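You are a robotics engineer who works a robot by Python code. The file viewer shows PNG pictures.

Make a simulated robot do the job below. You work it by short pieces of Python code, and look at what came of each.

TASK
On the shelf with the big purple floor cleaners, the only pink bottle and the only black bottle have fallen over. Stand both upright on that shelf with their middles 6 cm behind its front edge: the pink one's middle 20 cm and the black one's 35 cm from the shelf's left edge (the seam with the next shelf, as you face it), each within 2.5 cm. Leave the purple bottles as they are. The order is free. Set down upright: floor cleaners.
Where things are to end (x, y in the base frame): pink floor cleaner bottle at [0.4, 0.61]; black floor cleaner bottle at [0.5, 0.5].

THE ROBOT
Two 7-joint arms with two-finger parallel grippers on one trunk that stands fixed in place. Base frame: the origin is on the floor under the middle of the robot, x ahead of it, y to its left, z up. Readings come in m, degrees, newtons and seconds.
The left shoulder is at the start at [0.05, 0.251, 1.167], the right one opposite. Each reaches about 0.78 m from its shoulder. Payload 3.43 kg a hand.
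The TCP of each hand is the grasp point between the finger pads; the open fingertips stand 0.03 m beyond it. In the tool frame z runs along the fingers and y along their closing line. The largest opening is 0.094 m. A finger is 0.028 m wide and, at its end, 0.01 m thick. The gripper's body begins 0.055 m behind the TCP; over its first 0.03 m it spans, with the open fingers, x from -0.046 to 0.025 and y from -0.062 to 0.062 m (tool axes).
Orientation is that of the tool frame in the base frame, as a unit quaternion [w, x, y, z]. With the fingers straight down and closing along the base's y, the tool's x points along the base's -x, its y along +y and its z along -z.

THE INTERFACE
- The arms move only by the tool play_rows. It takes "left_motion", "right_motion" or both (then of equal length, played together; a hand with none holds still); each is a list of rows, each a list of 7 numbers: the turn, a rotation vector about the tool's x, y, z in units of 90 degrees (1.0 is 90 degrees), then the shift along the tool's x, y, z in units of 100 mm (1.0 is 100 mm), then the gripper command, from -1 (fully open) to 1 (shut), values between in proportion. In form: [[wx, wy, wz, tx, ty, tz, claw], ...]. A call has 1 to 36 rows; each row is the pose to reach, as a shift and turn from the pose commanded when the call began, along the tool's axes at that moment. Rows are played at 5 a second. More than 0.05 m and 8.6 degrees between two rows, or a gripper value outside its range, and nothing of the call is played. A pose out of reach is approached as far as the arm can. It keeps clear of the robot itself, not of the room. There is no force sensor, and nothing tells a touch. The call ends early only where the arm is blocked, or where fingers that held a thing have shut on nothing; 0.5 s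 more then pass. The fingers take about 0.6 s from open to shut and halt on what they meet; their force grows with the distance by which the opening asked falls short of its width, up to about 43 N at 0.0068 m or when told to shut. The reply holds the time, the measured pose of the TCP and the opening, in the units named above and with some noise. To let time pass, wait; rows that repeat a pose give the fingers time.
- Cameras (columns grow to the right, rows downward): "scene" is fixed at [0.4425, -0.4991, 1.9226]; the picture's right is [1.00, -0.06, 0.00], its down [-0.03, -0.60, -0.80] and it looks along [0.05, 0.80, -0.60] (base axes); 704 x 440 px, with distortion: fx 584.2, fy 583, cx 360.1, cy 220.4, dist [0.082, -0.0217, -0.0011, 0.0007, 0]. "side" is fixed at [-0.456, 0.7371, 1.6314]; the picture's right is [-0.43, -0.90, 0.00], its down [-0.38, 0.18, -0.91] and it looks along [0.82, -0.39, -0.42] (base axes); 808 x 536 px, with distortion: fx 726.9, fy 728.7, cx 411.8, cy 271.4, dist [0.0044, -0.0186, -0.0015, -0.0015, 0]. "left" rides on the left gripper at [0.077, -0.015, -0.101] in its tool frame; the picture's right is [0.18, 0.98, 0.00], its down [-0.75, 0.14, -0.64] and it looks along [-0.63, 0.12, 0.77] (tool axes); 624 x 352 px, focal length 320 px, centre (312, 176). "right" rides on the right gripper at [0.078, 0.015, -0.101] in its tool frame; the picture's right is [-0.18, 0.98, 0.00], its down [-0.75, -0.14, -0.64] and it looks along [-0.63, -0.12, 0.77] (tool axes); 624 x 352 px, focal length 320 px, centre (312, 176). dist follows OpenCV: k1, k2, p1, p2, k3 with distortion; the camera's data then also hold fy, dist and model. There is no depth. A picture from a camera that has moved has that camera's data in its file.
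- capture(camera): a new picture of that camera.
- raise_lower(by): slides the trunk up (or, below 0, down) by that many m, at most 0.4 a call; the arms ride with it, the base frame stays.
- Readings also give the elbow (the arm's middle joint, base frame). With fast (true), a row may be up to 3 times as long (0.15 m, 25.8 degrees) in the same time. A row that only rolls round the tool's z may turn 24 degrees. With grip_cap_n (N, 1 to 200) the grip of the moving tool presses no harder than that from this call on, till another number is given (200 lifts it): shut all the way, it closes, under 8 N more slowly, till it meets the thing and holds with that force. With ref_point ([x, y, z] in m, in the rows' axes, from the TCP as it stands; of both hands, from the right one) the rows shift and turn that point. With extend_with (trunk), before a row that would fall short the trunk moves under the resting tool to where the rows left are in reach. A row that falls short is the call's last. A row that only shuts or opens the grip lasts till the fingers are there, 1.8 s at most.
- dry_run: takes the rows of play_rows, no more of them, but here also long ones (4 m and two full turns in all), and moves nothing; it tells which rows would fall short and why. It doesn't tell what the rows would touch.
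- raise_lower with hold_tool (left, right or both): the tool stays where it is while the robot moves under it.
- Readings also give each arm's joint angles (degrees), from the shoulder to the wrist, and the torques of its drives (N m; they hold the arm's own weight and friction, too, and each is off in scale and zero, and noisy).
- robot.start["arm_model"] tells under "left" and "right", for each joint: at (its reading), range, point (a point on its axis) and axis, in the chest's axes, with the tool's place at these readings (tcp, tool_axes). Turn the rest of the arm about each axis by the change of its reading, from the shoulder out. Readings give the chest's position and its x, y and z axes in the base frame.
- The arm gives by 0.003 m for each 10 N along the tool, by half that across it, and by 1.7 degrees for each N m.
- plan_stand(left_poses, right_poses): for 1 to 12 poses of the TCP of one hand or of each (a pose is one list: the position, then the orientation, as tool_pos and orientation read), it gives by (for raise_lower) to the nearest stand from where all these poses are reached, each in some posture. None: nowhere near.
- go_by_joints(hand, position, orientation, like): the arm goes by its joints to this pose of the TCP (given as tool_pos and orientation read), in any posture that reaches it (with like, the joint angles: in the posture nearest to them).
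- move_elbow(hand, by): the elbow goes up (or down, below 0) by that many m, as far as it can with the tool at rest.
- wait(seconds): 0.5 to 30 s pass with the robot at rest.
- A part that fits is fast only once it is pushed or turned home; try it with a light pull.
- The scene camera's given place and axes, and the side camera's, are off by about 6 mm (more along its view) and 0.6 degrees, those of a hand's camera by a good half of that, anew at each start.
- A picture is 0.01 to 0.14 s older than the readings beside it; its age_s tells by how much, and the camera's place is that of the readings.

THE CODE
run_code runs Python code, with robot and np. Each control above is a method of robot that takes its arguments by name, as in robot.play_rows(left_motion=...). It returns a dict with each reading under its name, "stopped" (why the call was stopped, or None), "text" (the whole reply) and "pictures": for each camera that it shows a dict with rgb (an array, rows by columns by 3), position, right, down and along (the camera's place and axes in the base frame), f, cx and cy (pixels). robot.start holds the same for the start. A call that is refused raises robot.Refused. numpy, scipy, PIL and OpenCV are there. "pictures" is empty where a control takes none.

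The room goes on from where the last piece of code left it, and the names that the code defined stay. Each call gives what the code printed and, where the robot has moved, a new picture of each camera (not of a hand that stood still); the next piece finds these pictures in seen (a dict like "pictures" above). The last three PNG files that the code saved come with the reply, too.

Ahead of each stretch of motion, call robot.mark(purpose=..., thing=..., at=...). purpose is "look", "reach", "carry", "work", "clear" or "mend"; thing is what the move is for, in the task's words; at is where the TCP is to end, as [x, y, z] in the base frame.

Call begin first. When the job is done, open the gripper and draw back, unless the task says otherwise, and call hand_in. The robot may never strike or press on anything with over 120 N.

Request:
begin()

```text
The code runs in /workdir/runs/start0.
clock: 0.0
left_tool_pos: [0.2809, 0.2895, 1.3438]
left_orientation: [-0.001, 0.001, 1.0, -0.002]
left_width: 0.0941
left_joint angles: [-2.5, 138.1, 46.1, 92.2, -32.9, 114.9, -141.8]
left_joint torques: [4.86, 5.27, 3.15, -3.6, -0.01, 0.02, 0.02]
left_elbow: [0.073, 0.441, 1.3941]
right_tool_pos: [0.2779, 0.0237, 1.3661]
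right_orientation: [-0.001, 0.001, 1.0, 0.001]
right_width: 0.094
right_joint angles: [148.0, -2.2, -87.1, 59.4, -36.0, 115.2, -103.7]
right_joint torques: [7.57, 5.19, 2.79, -3.47, 0.02, -0.03, 0.0]
right_elbow: [0.21, -0.2225, 1.4178]
trunk travel left (down, up): [-0.382, 0.049]
chest position: [0.0002, -0.0, 1.1664]
chest axes: [[1.0, 0.0, 0.0], [0.0, 1.0, 0.0], [0.0, 0.0, 1.0]]
at 0 s; pictures: scene, right, left, side
```

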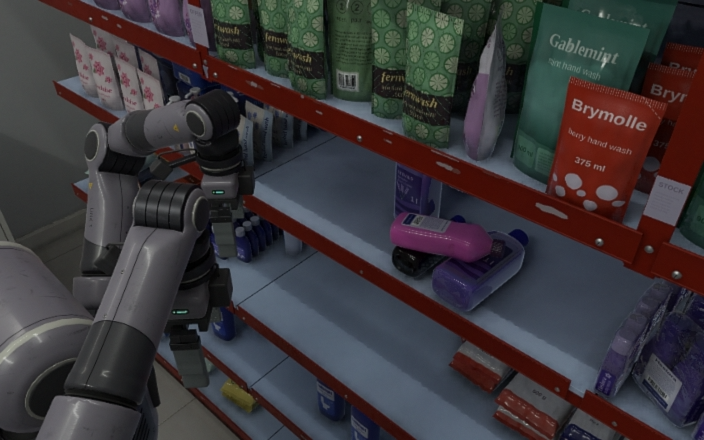

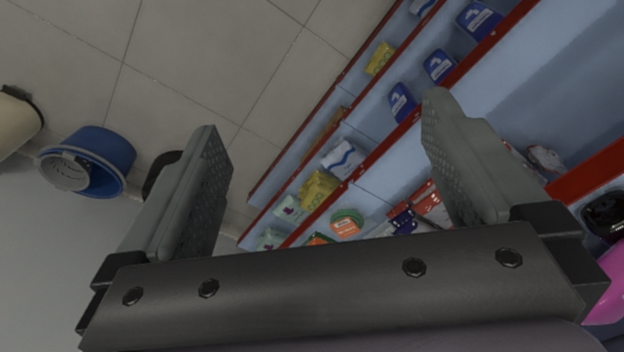

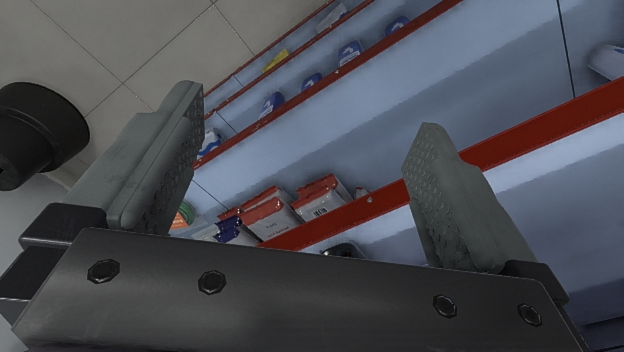

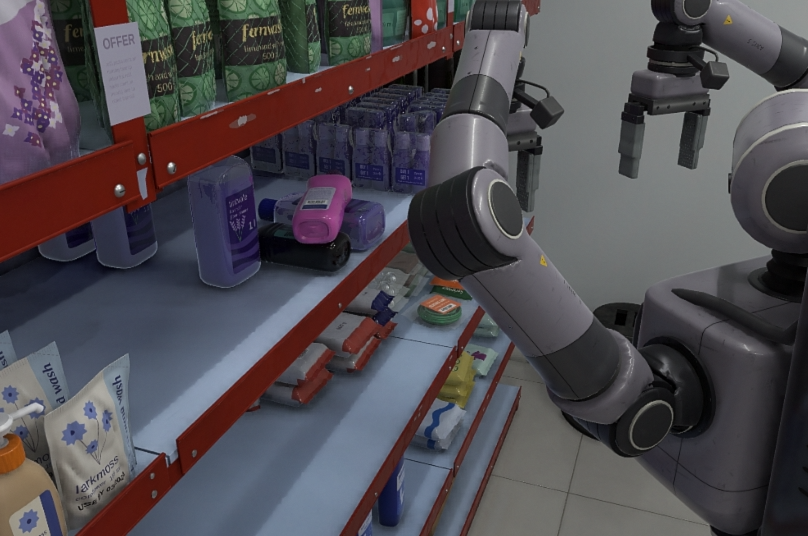

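```python
import cv2, json
from PIL import Image
S=robot.start
print(S.keys())
for k,v in S.items():
    if k not in('pictures','text'): print(k,v)
P=S['pictures']
for c in P:
    print(c,{k:v for k,v in P[c].items() if k!='rgb'})
def crop(p,box,s,name):
    im=Image.fromarray(p['rgb']).crop(box); im=im.resize((im.width*s,im.height*s),Image.BICUBIC); im.save(name)
crop(P['scene'],(360,150,560,330),5,'a.png')
crop(P['side'],(170,130,420,310),5,'b.png')
```

```text
dict_keys(['stopped', 'text', 'clock', 'left_tool_pos', 'left_orientation', 'left_width', 'left_joint angles', 'left_joint torques', 'left_elbow', 'right_tool_pos', 'right_orientation', 'right_width', 'right_joint angles', 'right_joint torques', 'right_elbow', 'trunk travel left (down, up)', 'chest position', 'chest axes', 'pictures', 'arm_model'])
stopped None
clock 0.0
left_tool_pos [0.2809, 0.2895, 1.3438]
left_orientation [-0.001, 0.001, 1.0, -0.002]
left_width 0.0941
left_joint angles [-2.5, 138.1, 46.1, 92.2, -32.9, 114.9, -141.8]
left_joint torques [4.86, 5.27, 3.15, -3.6, -0.01, 0.02, 0.02]
left_elbow [0.073, 0.441, 1.3941]
right_tool_pos [0.2779, 0.0237, 1.3661]
right_orientation [-0.001, 0.001, 1.0, 0.001]
right_width 0.094
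right_joint angles [148.0, -2.2, -87.1, 59.4, -36.0, 115.2, -103.7]
right_joint torques [7.57, 5.19, 2.79, -3.47, 0.02, -0.03, 0.0]
right_elbow [0.21, -0.2225, 1.4178]
trunk travel left (down, up) [-0.382, 0.049]
chest position [0.0002, -0.0, 1.1664]
chest axes [[1.0, 0.0, 0.0], [0.0, 1.0, 0.0], [0.0, 0.0, 1.0]]
arm_model {'left': {'at': [-2.49, 138.05, 46.05, 92.19, -32.9, 114.89, -141.84], 'range': [[-66.0, 170.0], [-23.0, 147.0], [-147.0, 147.0], [2.0, 144.0], [-164.0, 164.0], [-115.0, 115.0], [-172.0, 172.0]], 'point': [[0.05, 0.1867, 0.0], [0.05, 0.2511, 0.0], [0.0529, 0.3108, 0.0663], [0.0739, 0.4394, 0.2302], [0.1408, 0.4006, 0.2842], [0.2803, 0.2908, 0.3669], [0.2803, 0.2907, 0.3119]], 'axis': [[0.0, -1.0, 0.0], [0.9991, 0.0, -0.0434], [-0.0323, -0.6684, -0.7431], [0.6991, 0.5162, -0.4947], [-0.7125, 0.5607, -0.4219], [0.6194, 0.7851, -0.0028], [0.0008, 0.0029, 1.0]], 'slides': [False, False, False, False, False, False, False], 'tcp': [0.2801, 0.2903, 0.1769], 'tool_axes': [[-1.0, 0.002, 0.0008], [0.002, 1.0, -0.0029], [-0.0008, -0.0029, -1.0]]}, 'right': {'at': [147.95, -2.17, -87.13, 59.38, -35.98, 115.16, -103.73], 'range': [[-66.0, 170.0], [-23.0, 147.0], [-147.0, 147.0], [2.0, 144.0], [-164.0, 164.0], [-115.0, 115.0], [-172.0, 172.0]], 'point': [[0.05, -0.1867, 0.0], [0.05, -0.2511, 0.0], [0.0973, -0.2478, 0.0756], [0.2066, -0.2199, 0.252], [0.2362, -0.1485, 0.3059], [0.2786, 0.0235, 0.3895], [0.2786, 0.0236, 0.3345]], 'axis': [[0.0, -1.0, 0.0], [0.8476, 0.0, -0.5306], [0.5302, 0.0379, 0.847], [-0.8455, -0.0501, 0.5316], [0.2163, 0.8782, 0.4267], [-0.971, 0.239, 0.0002], [0.0002, 0.0017, -1.0]], 'slides': [False, False, False, False, False, False, False], 'tcp': [0.2786, 0.0238, 0.1995], 'tool_axes': [[-1.0, 0.0016, -0.0002], [0.0016, 1.0, 0.0017], [0.0002,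 0.0017, -1.0]]}}
scene {'position': array([ 0.4425, -0.4991,  1.9226]), 'right': array([ 0.9983, -0.0575,  0.    ]), 'down': array([-0.0344, -0.597 , -0.8015]), 'along': array([ 0.0461,  0.8002, -0.598 ]), 'f': 584.2, 'cx': 360.1, 'cy': 220.4, 'fy': 583.0, 'dist': array([ 0.082 , -0.0217, -0.0011,  0.0007,  0.    ]), 'model': 'radial', 'age_s': 0.042}
right {'position': array([0.2013, 0.0387, 1.4674]), 'right': array([1.860e-01, 9.826e-01, 8.000e-04]), 'down': array([ 0.754 , -0.1433,  0.641 ]), 'along': array([ 0.63  , -0.1186, -0.7676]), 'f': 320.0, 'cx': 312.0, 'cy': 176.0, 'age_s': 0.037}
left {'position': array([0.2045, 0.2767, 1.4451]), 'right': array([-1.826e-01,  9.832e-01, -9.000e-04]), 'down': array([0.755 , 0.1409, 0.6404]), 'along': array([ 0.6298,  0.1163, -0.768 ]), 'f': 320.0, 'cx': 312.0, 'cy': 176.0, 'age_s': 0.032}
side {'position': array([-0.456 ,  0.7371,  1.6314]), 'right': array([-0.4282, -0.9037,  0.    ]), 'down': array([-0.3759,  0.1781, -0.9094]), 'along': array([ 0.8218, -0.3894, -0.4159]), 'f': 726.9, 'cx': 411.8, 'cy': 271.4, 'fy': 728.7, 'dist': array([ 0.0044, -0.0186, -0.0015, -0.0015,  0.    ]), 'model': 'radial', 'age_s': 0.04}
at 0 s; pictures: a.png, b.png
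```

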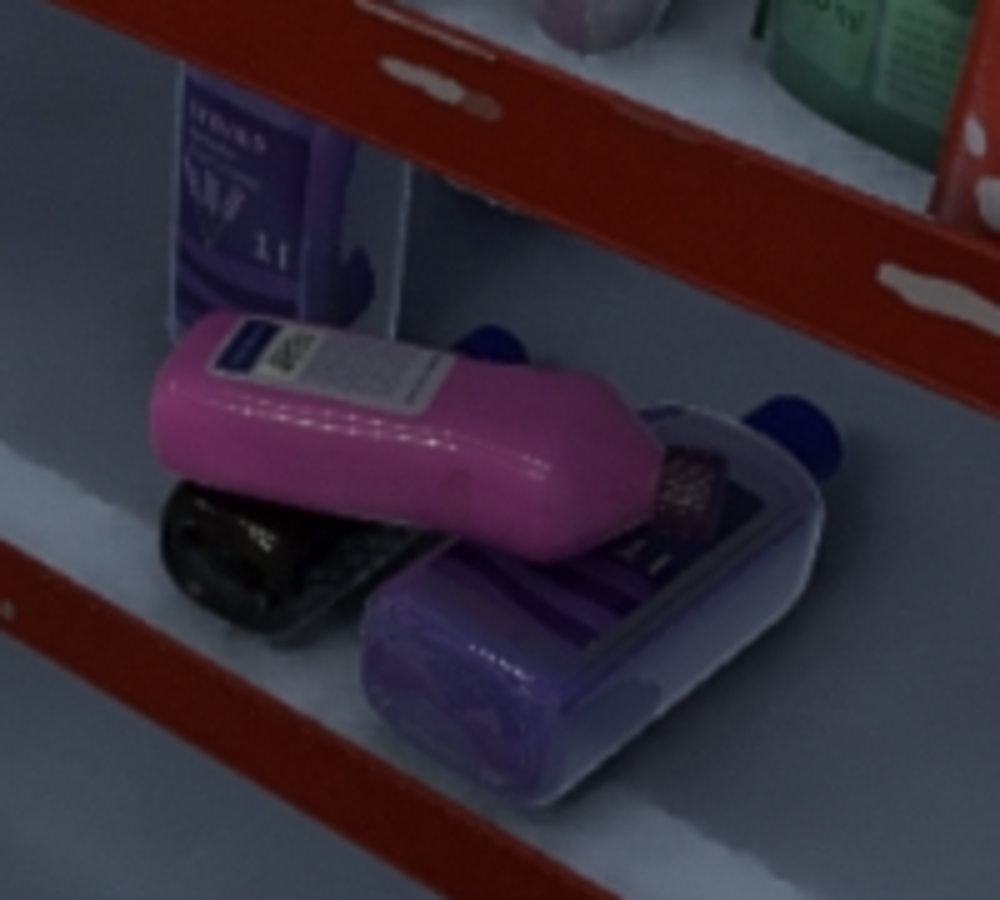

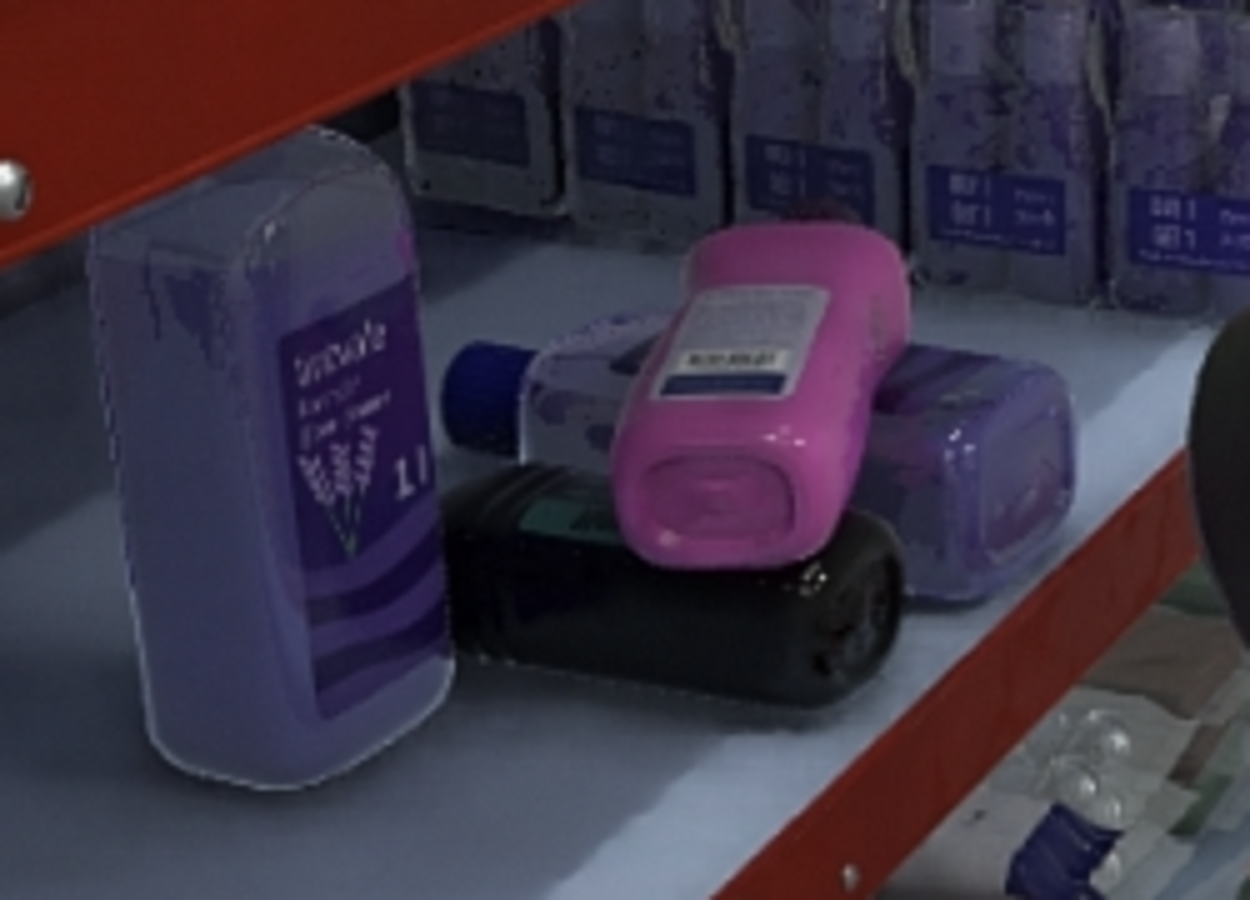

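```python
from scipy.spatial.transform import Rotation as Rot
from scipy.optimize import least_squares
np.set_printoptions(precision=4,suppress=True,linewidth=150)
def avg(cam,n=8):
    ps=[robot.capture(camera=cam)['pictures'][cam] for i in range(n)]
    p=dict(ps[-1]); p['rgb']=np.mean([q['rgb'].astype(float) for q in ps],0)
    for k in('position','right','down','along'): p[k]=np.mean([q[k] for q in ps],0)
    return p
def K(p): return np.array([[p['f'],0,p['cx']],[0,p.get('fy',p['f']),p['cy']],[0,0,1.]])
def Rc(p):
    M=np.array([p['right'],p['down'],p['along']]); u,s,v=np.linalg.svd(M); return u@v
def ray(p,uv):
    x=cv2.undistortPoints(np.array([[uv]],float),K(p),np.array(p.get('dist',np.zeros(5)),float))[0,0]
    d=Rc(p).T@np.array([x[0],x[1],1]); return np.array(p['position']),d/np.linalg.norm(d)
def proj(p,X):
    X=np.atleast_2d(X); Xc=(X-p['position'])@Rc(p).T
    return cv2.projectPoints(Xc,np.zeros(3),np.zeros(3),K(p),np.array(p.get('dist',np.zeros(5)),float))[0][:,0]
def tri(*obs):
    A=np.zeros((3,3));b=np.zeros(3);rs=[ray(p,uv) for p,uv in obs]
    for o,d in rs:
        M=np.eye(3)-np.outer(d,d);A+=M;b+=M@o
    X=np.linalg.solve(A,b)
    return X,[round(float(np.linalg.norm(np.cross(X-o,d))),4) for o,d in rs]
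def onz(p,uv,z):
    o,d=ray(p,uv); return o+d*(z-o[2])/d[2]
def crop(p,box,s,name,g=0.65,pts=None,lines=None,grid=True):
    a=(255*(np.clip(p['rgb'],0,255)/255.)**g).astype(np.uint8)
    a=np.array(Image.fromarray(a).crop(box).resize(((box[2]-box[0])*s,(box[3]-box[1])*s),Image.BICUBIC))
    f=lambda u,v:(int(round((u-box[0]+.5)*s)),int(round((v-box[1]+.5)*s)))
    st=10 if s>=5 else (20 if s>=3 else 50)
    if grid:
        for u in range((box[0]//st+1)*st,box[2],st):
            x=f(u,0)[0]; cv2.line(a,(x,0),(x,8),(255,255,0),1); cv2.putText(a,str(u),(x-12,20),0,.38,(255,255,0),1)
        for v in range((box[1]//st+1)*st,box[3],st):
            y=f(0,v)[1]; cv2.line(a,(0,y),(8,y),(255,255,0),1); cv2.putText(a,str(v),(10,y+4),0,.38,(255,255,0),1)
            for u in range((box[0]//st+1)*st,box[2],st):
                cv2.circle(a,f(u,v),1,(255,255,0),-1)
    if pts is not None:
        for u,v in proj(p,pts):
            if abs(u)<1e4 and abs(v)<1e4: cv2.circle(a,f(u,v),1 if len(pts)>50 else 3,(0,255,0),-1)
    if lines is not None:
        for L in lines:
            L=np.array(L); q=proj(p,L); ok=((L-p['position'])@Rc(p)[2]>0.02)&(np.abs(q).max(1)<3000)
            for i in range(len(q)-1):
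                if ok[i] and ok[i+1]: cv2.line(a,f(*q[i]),f(*q[i+1]),(0,255,255),1,cv2.LINE_AA)
    Image.fromarray(a).save(name)
sc=avg('scene');sd=avg('side');lc=avg('left');rc=avg('right')
crop(sc,(0,0,704,440),2,'a.png');crop(sd,(0,0,808,536),2,'b.png');crop(lc,(0,0,624,352),2,'c.png')
```

```text
at 0 s; pictures: a.png, b.png, c.png
```

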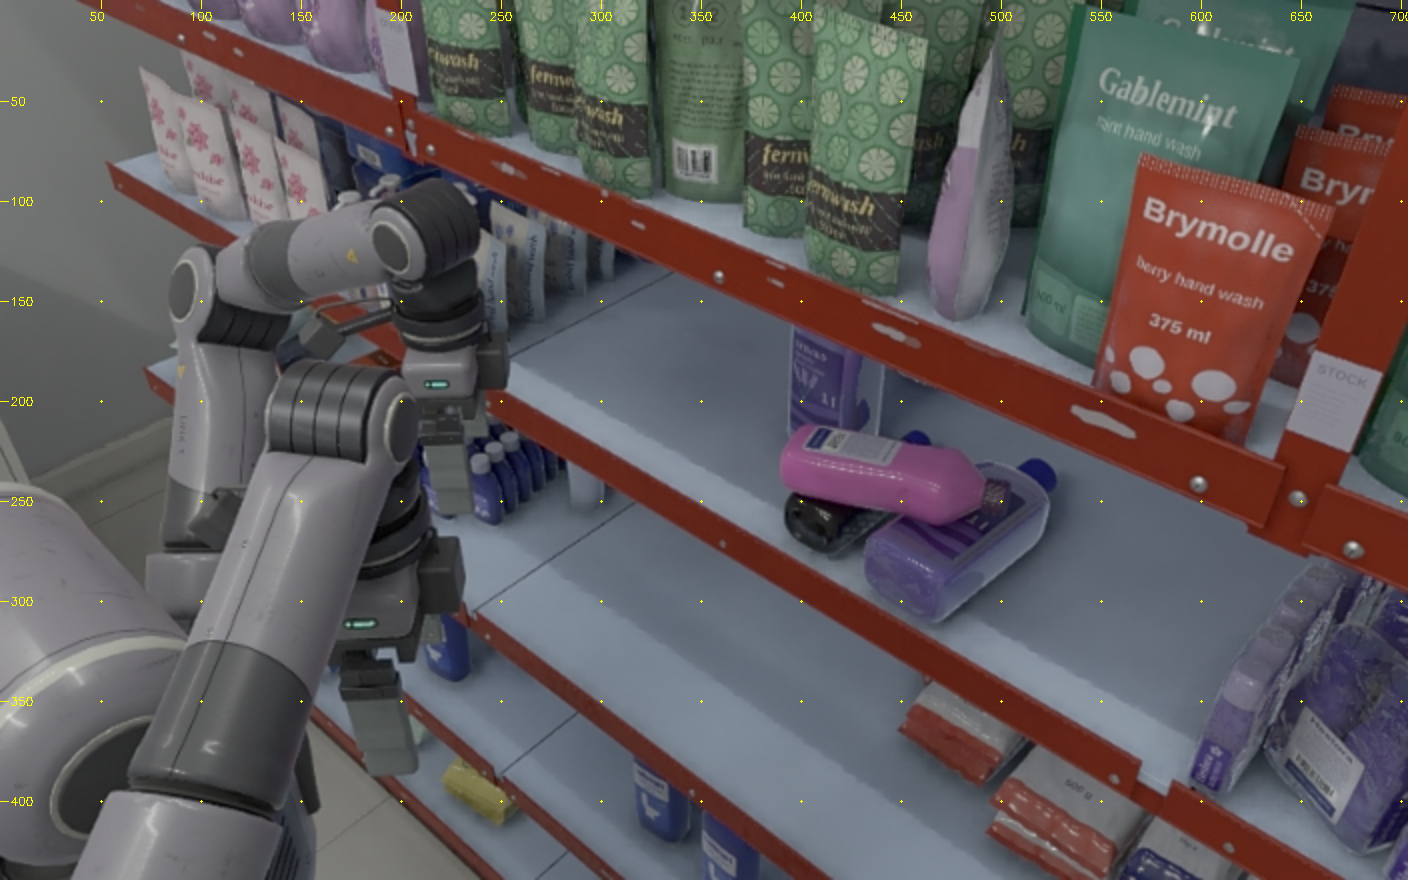

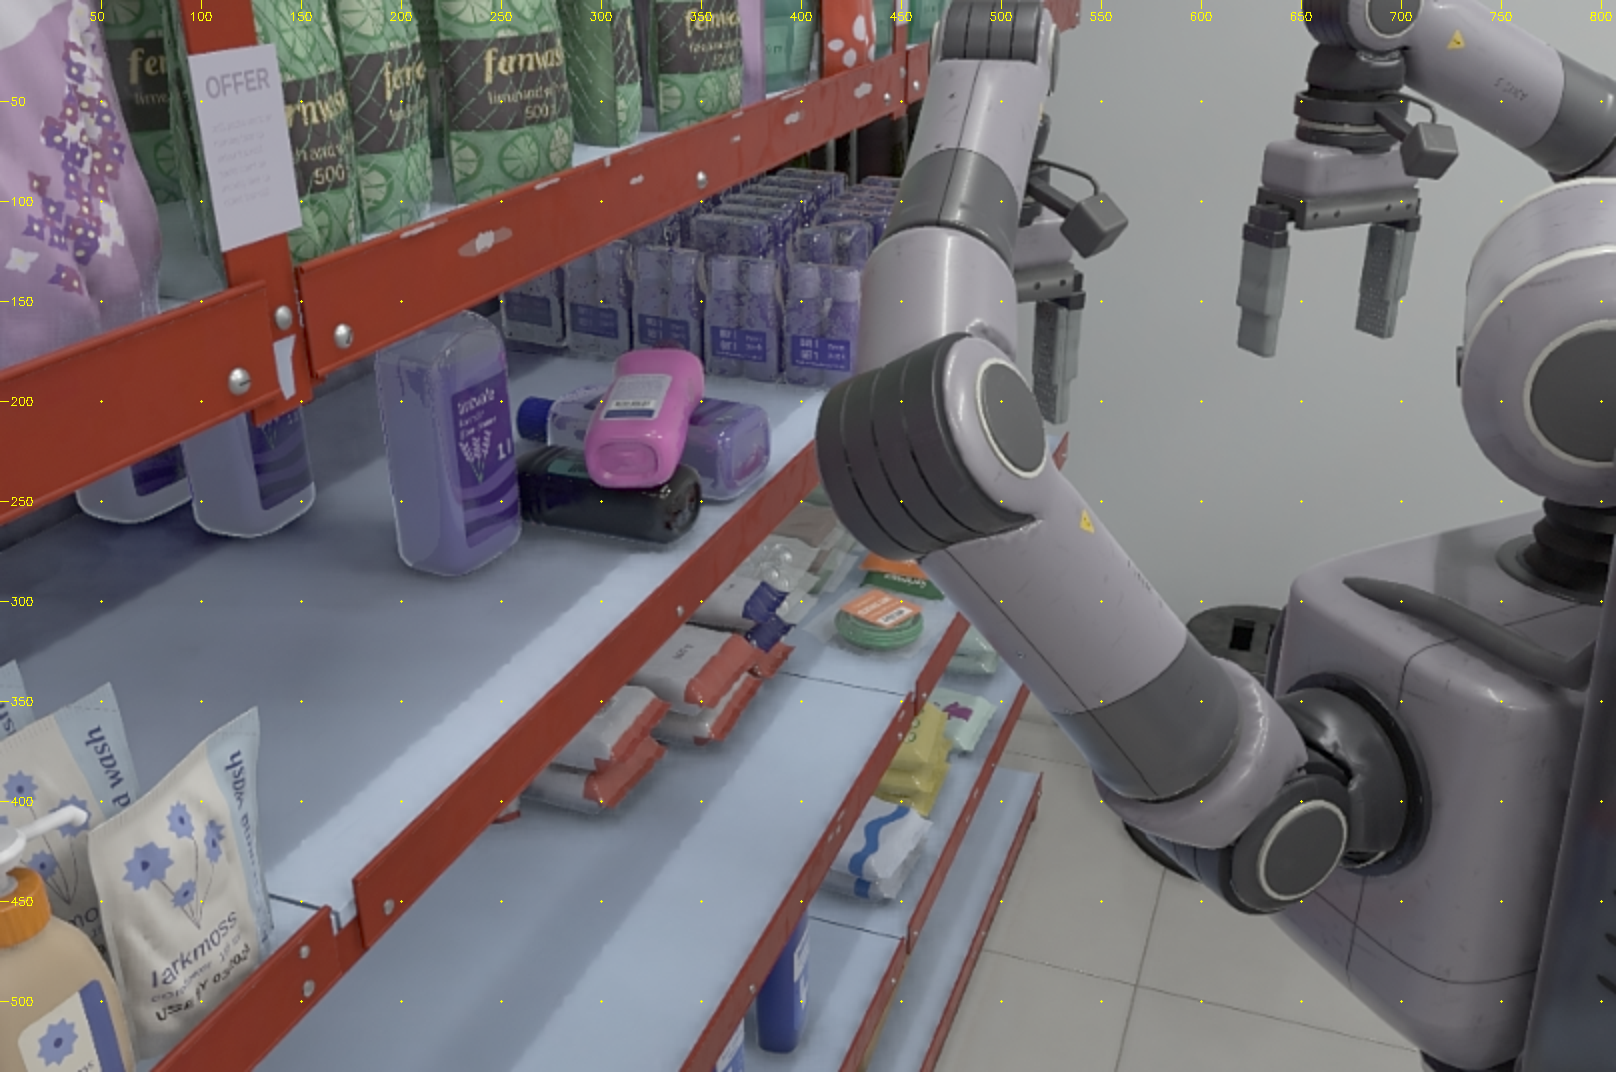

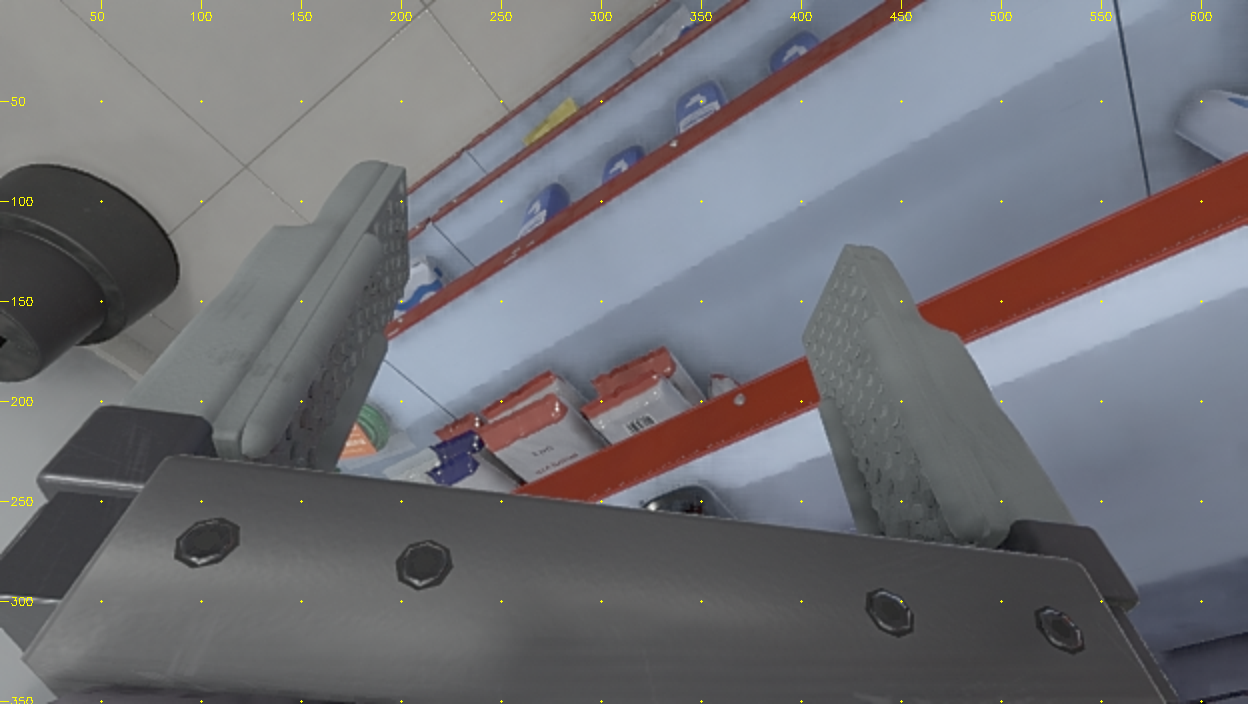

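```python
print('mid screw',tri((sc,(361,271.5)),(sd,(339.5,304.5)),(lc,(369.3,199))))
print('mid screw',tri((sc,(361,271.5)),(sd,(339.5,304.5))))
print('up mid screw',tri((sc,(359,137.5)),(sd,(350.3,89))))
print('up left screw',tri((sc,(215,74)),(sd,(171.3,167.3))))
print('up left2 screw',tri((sc,(194,65)),(sd,(119,190))))
print('up post screw',tri((sc,(204.5,61)),(sd,(141.5,158))))
print('up right screw',tri((sc,(599,241.5)),(sd,(443,48))))
print('up rpost screw',tri((sc,(648.5,249)),(sd,(451,35.5))))
print('purple cap',tri((sc,(518,237)),(sd,(267,209))))
crop(sc,(370,190,540,320),8,'a.png');crop(sd,(245,160,405,290),8,'b.png');crop(rc,(312,0,624,352),3,'c.png')
```

```text
mid screw (array([0.4978, 0.4098, 1.1161]), [0.0044, 0.001, 0.0046])
mid screw (array([0.4976, 0.4075, 1.1148]), [0.0021, 0.0021])
up mid screw (array([0.4916, 0.3804, 1.4426]), [0.0011, 0.0011])
up left screw (array([0.2126, 0.6603, 1.4427]), [0.0004, 0.0004])
up left2 screw (array([0.1628, 0.7093, 1.4428]), [0.0006, 0.0006])
up post screw (array([0.1907, 0.6861, 1.46  ]), [0.0003, 0.0003])
up right screw (array([0.7871, 0.0821, 1.4432]), [0.0023, 0.0023])
up rpost screw (array([0.8283, 0.044 , 1.4596]), [0.0018, 0.0018])
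purple cap (array([0.822 , 0.431 , 1.1709]), [0.0002, 0.0002])
at 0 s; pictures: a.png, b.png, c.png
```

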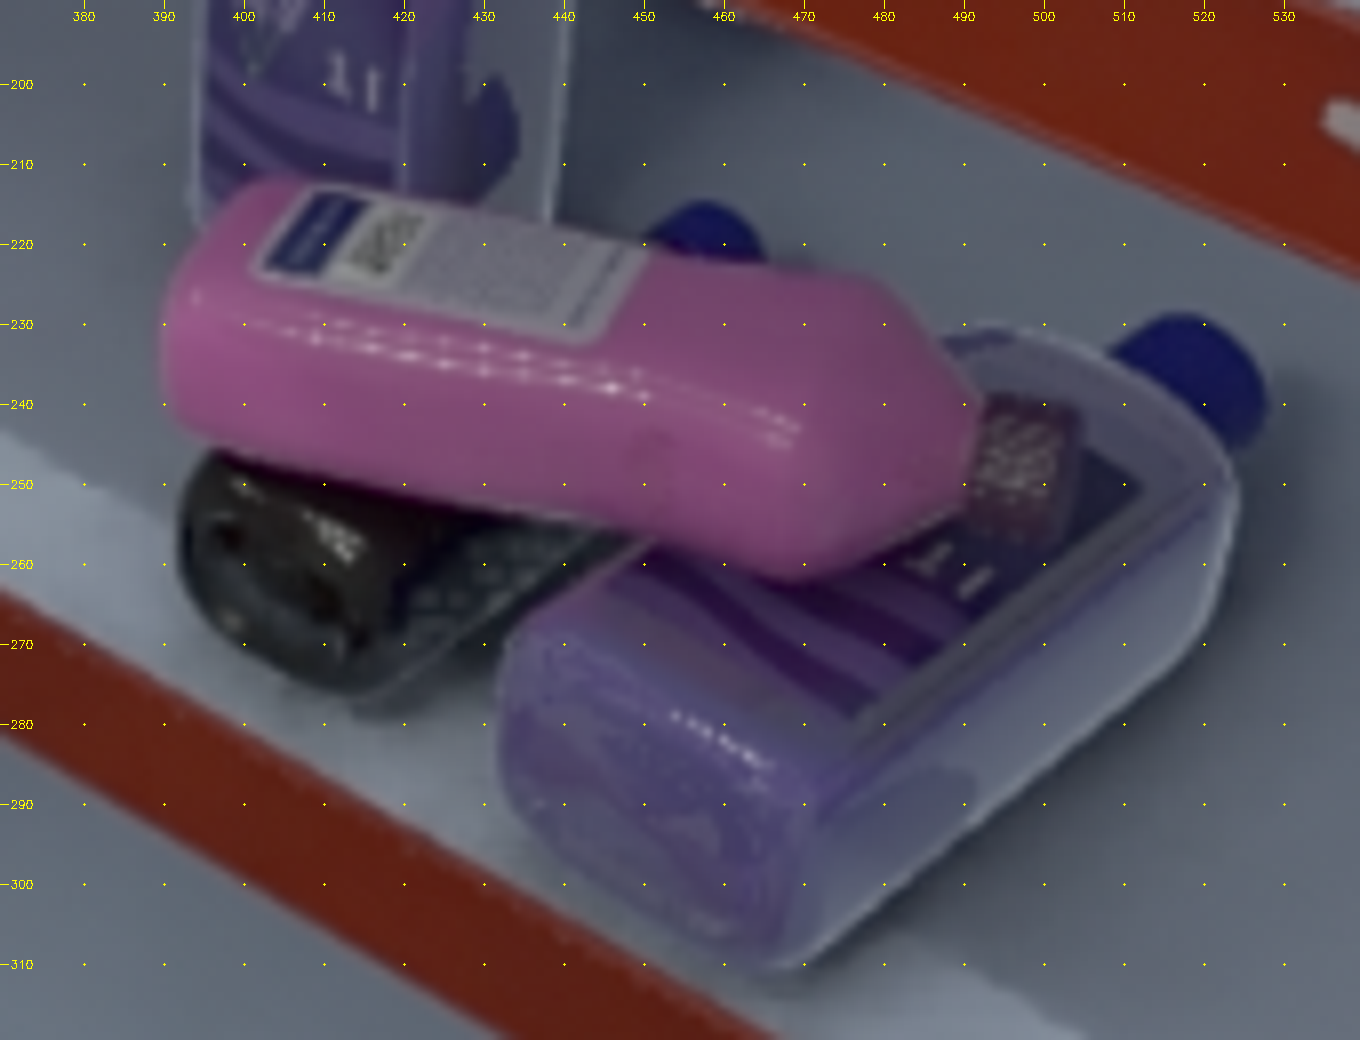

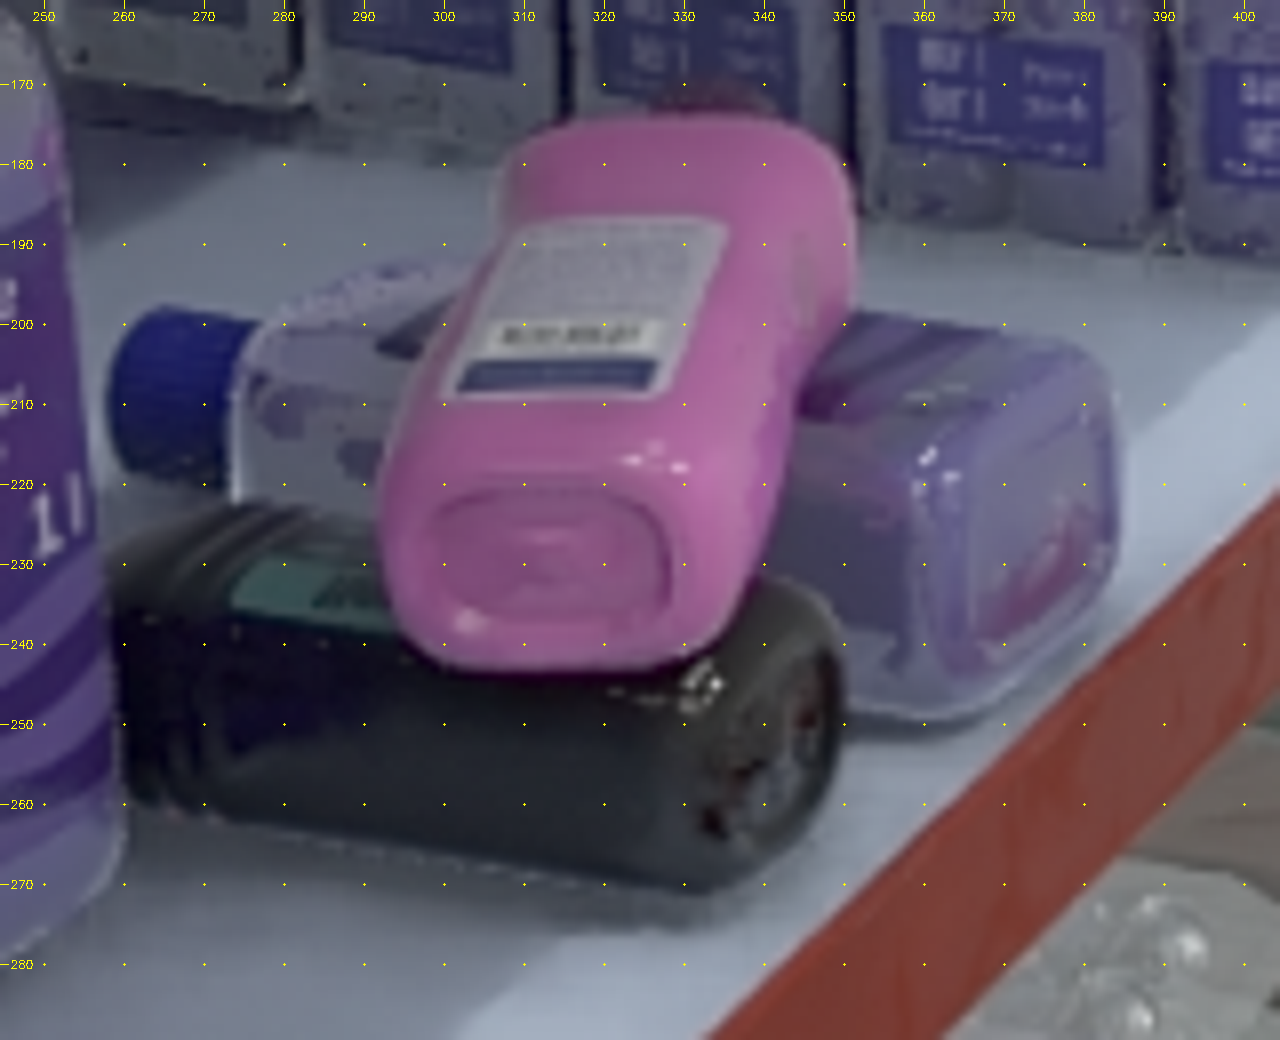

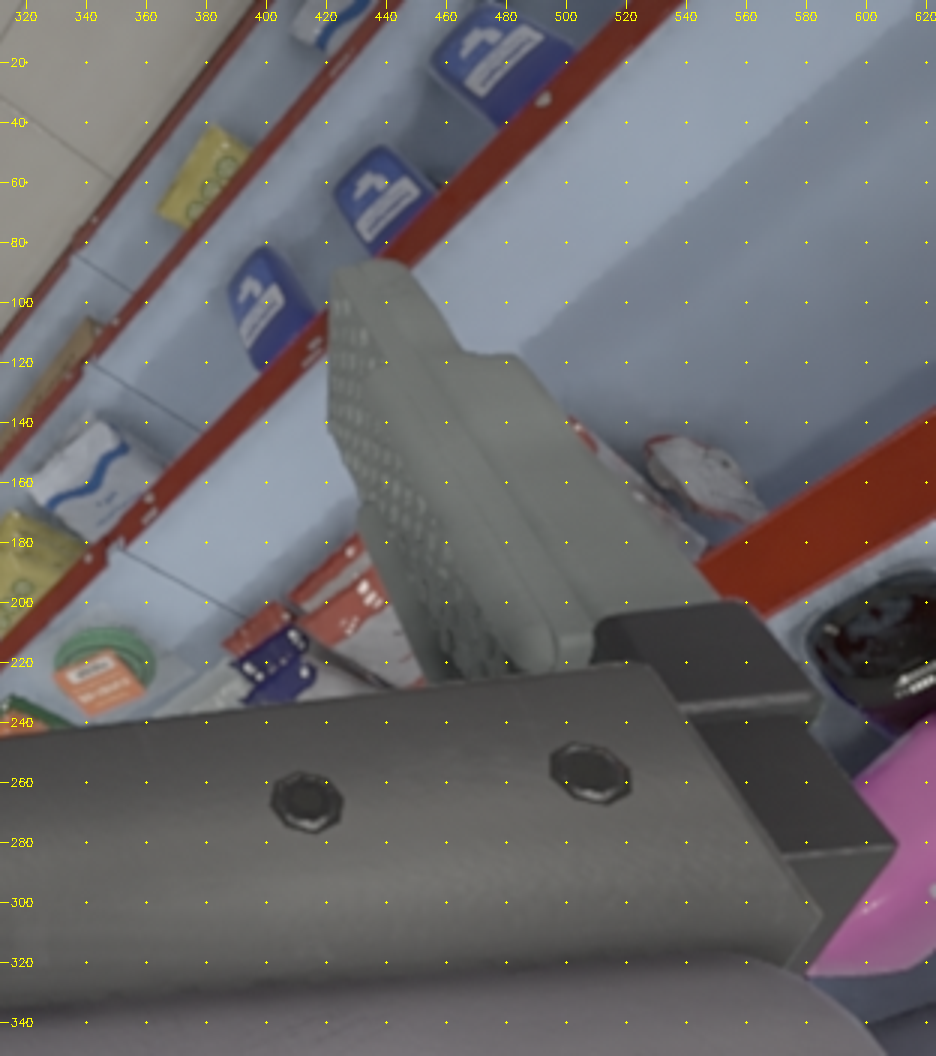

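```python
es=np.array([0.7871-0.1628,0.0821-0.7093,0]);es/=np.linalg.norm(es);ed=np.array([-es[1],es[0],0]);ez=np.array([0,0,1.])
print(es,ed)
O=np.array([0.4977,0.4085,0])
M=np.array([es,ed,ez])
def toS(X): return (np.array(X)-O)@M.T
def toB(Y): return np.array(Y)@M+O
def ond(p,uv,dd):
    o,d=ray(p,uv); o=toS(o); d=M@d; return o+d*(dd-o[1])/d[1]
print('gap', ond(sd,(165,452),0),ond(sd,(177,440),0),ond(sd,(181,475),0),ond(sd,(194,452.5),0))
print('sc right',ond(sc,(569,382),0),ond(sc,(566,398),0),ond(sc,(585,391),0),ond(sc,(557,388.5),0))
sl=(ond(sd,(165,452),0)[0]+ond(sd,(177,440),0)[0])/2
O=O+es*sl
print('O',O)
print('targets',toS([.4,.61,0]),toS([.5,.5,0]))
for a,b in [((400.5,223.8),(327.5,209)),((443,232.8),(335.5,186.8)),((451,221),(309.8,187)),((408.5,212.3),(299.8,209.5))]:
    X,e=tri((sc,a),(sd,b));print(X,toS(X),e)
print('upscrew',toS([0.4916, 0.3804, 1.4426]),toS([0.1907, 0.6861, 1.46]),toS([0.8283, 0.044 , 1.4596]))
print('purple cap',toS([0.822 , 0.431 , 1.1709]))
print('shoulders',toS([.05,.251,1.167]),toS([.05,-.251,1.167]))
print('tcps',toS(S['left_tool_pos']),toS(S['right_tool_pos']))
print('cams',toS(sc['position']),toS(sd['position']))
crop(sd,(110,400,230,510),8,'a.png');crop(sc,(530,350,640,430),8,'b.png');crop(sd,(90,110,280,300),6,'c.png')
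```

```text
[ 0.7055 -0.7087  0.    ] [0.7087 0.7055 0.    ]
gap [-0.4226  0.      1.1501] [-0.4023  0.      1.1507] [-0.405   0.      1.1063] [-0.3792  0.      1.117 ]
sc right [0.4481 0.     1.1411] [0.4512 0.     1.1027] [0.4744 0.     1.1419] [0.4337 0.     1.1116]
O [0.2067 0.7008 0.    ]
targets [0.2007 0.0729 0.    ] [0.3492 0.0662 0.    ]
[0.5726 0.3946 1.245 ] [0.4752 0.0433 1.245 ] [0.0016, 0.0016]
[0.6475 0.3533 1.2528] [0.5573 0.0672 1.2528] [0.0025, 0.0025]
[0.6695 0.391  1.2512] [0.5461 0.1094 1.2512] [0.0024, 0.0024]
[0.593  0.4334 1.2435] [0.462  0.0851 1.2435] [0.0016, 0.0016]
upscrew [ 0.4281 -0.0241  1.4426] [-0.0009 -0.0217  1.46  ] [ 0.904  -0.0228  1.4596]
purple cap [0.6253 0.2457 1.1709]
shoulders [ 0.2082 -0.4284  1.167 ] [ 0.564  -0.7826  1.167 ]
tcps [ 0.3438 -0.2376  1.3438] [ 0.5301 -0.4272  1.3661]
cams [ 1.0168 -0.6794  1.9226] [-0.4933 -0.4441  1.6314]
at 0 s; pictures: a.png, b.png, c.png
```

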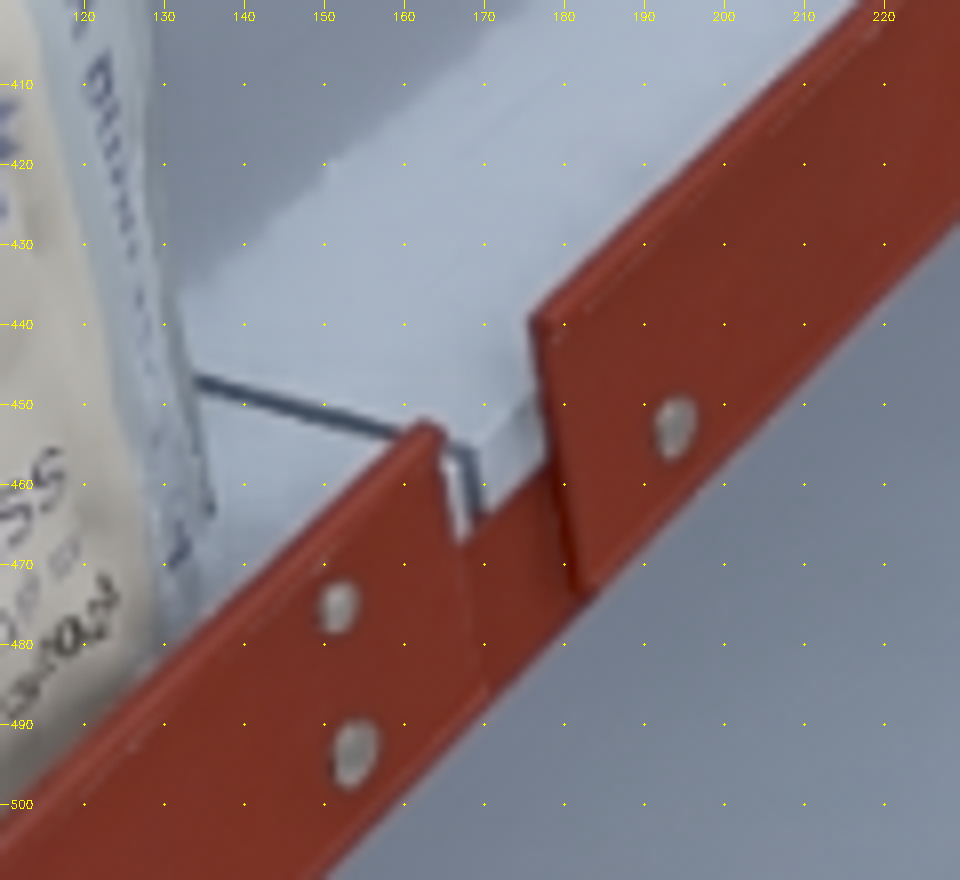

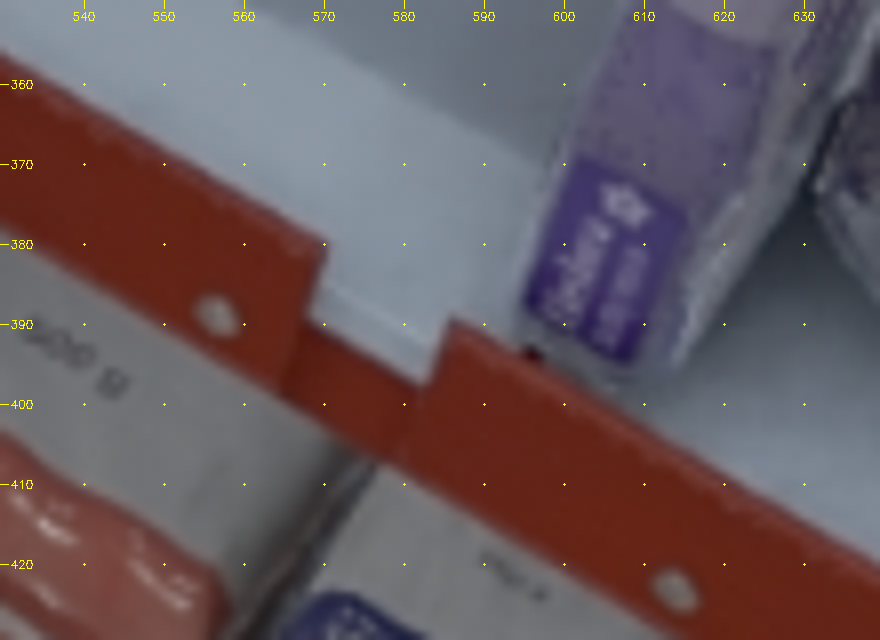

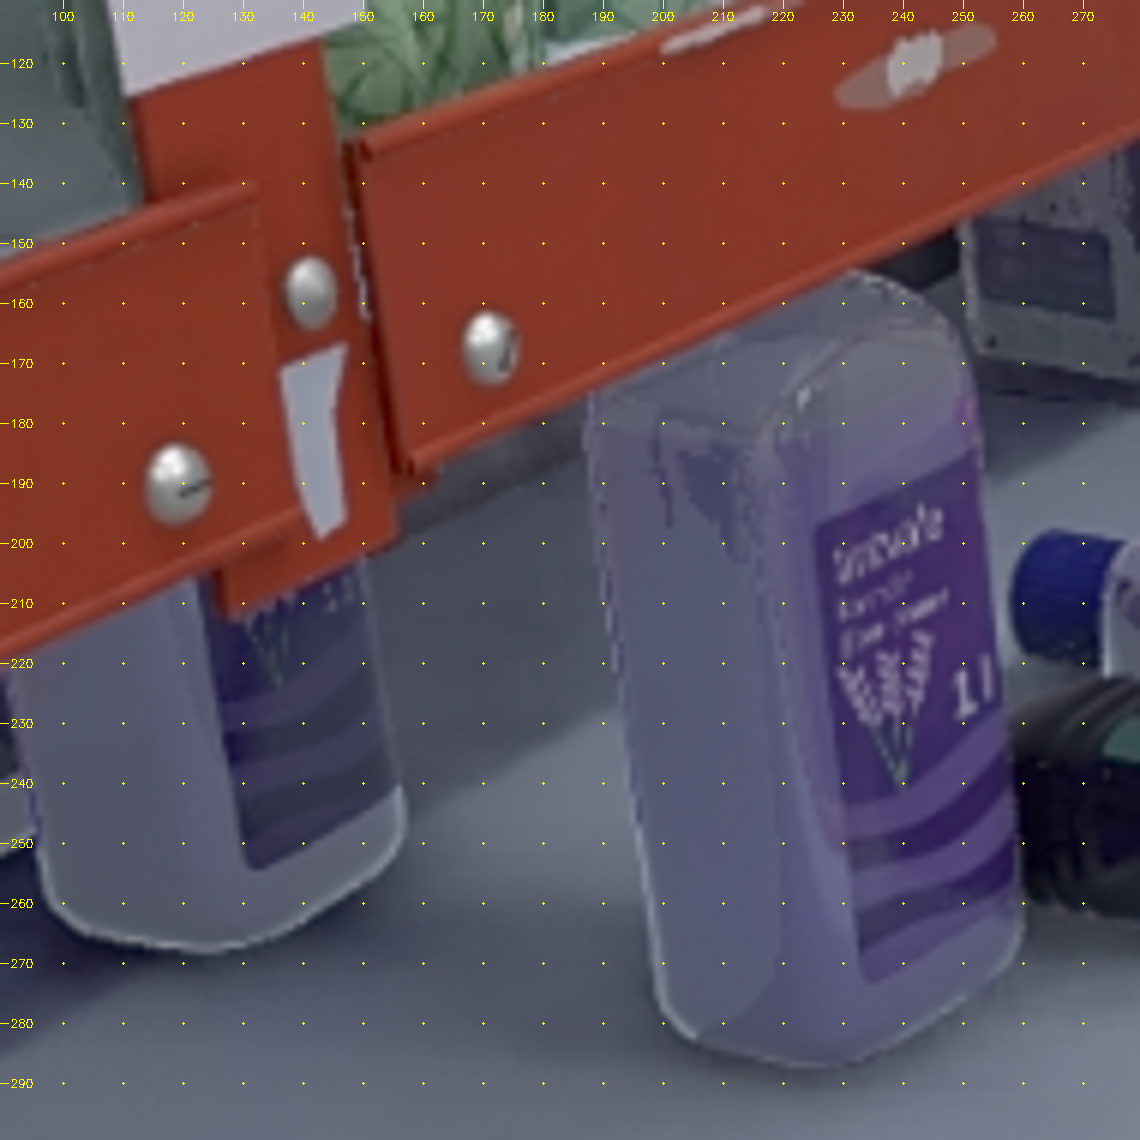

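```python
crop(sd,(600,0,760,190),6,'a.png');crop(sc,(120,80,270,270),6,'b.png');crop(sc,(130,270,250,400),7,'c.png')
```

```text
at 0 s; pictures: a.png, b.png, c.png
```

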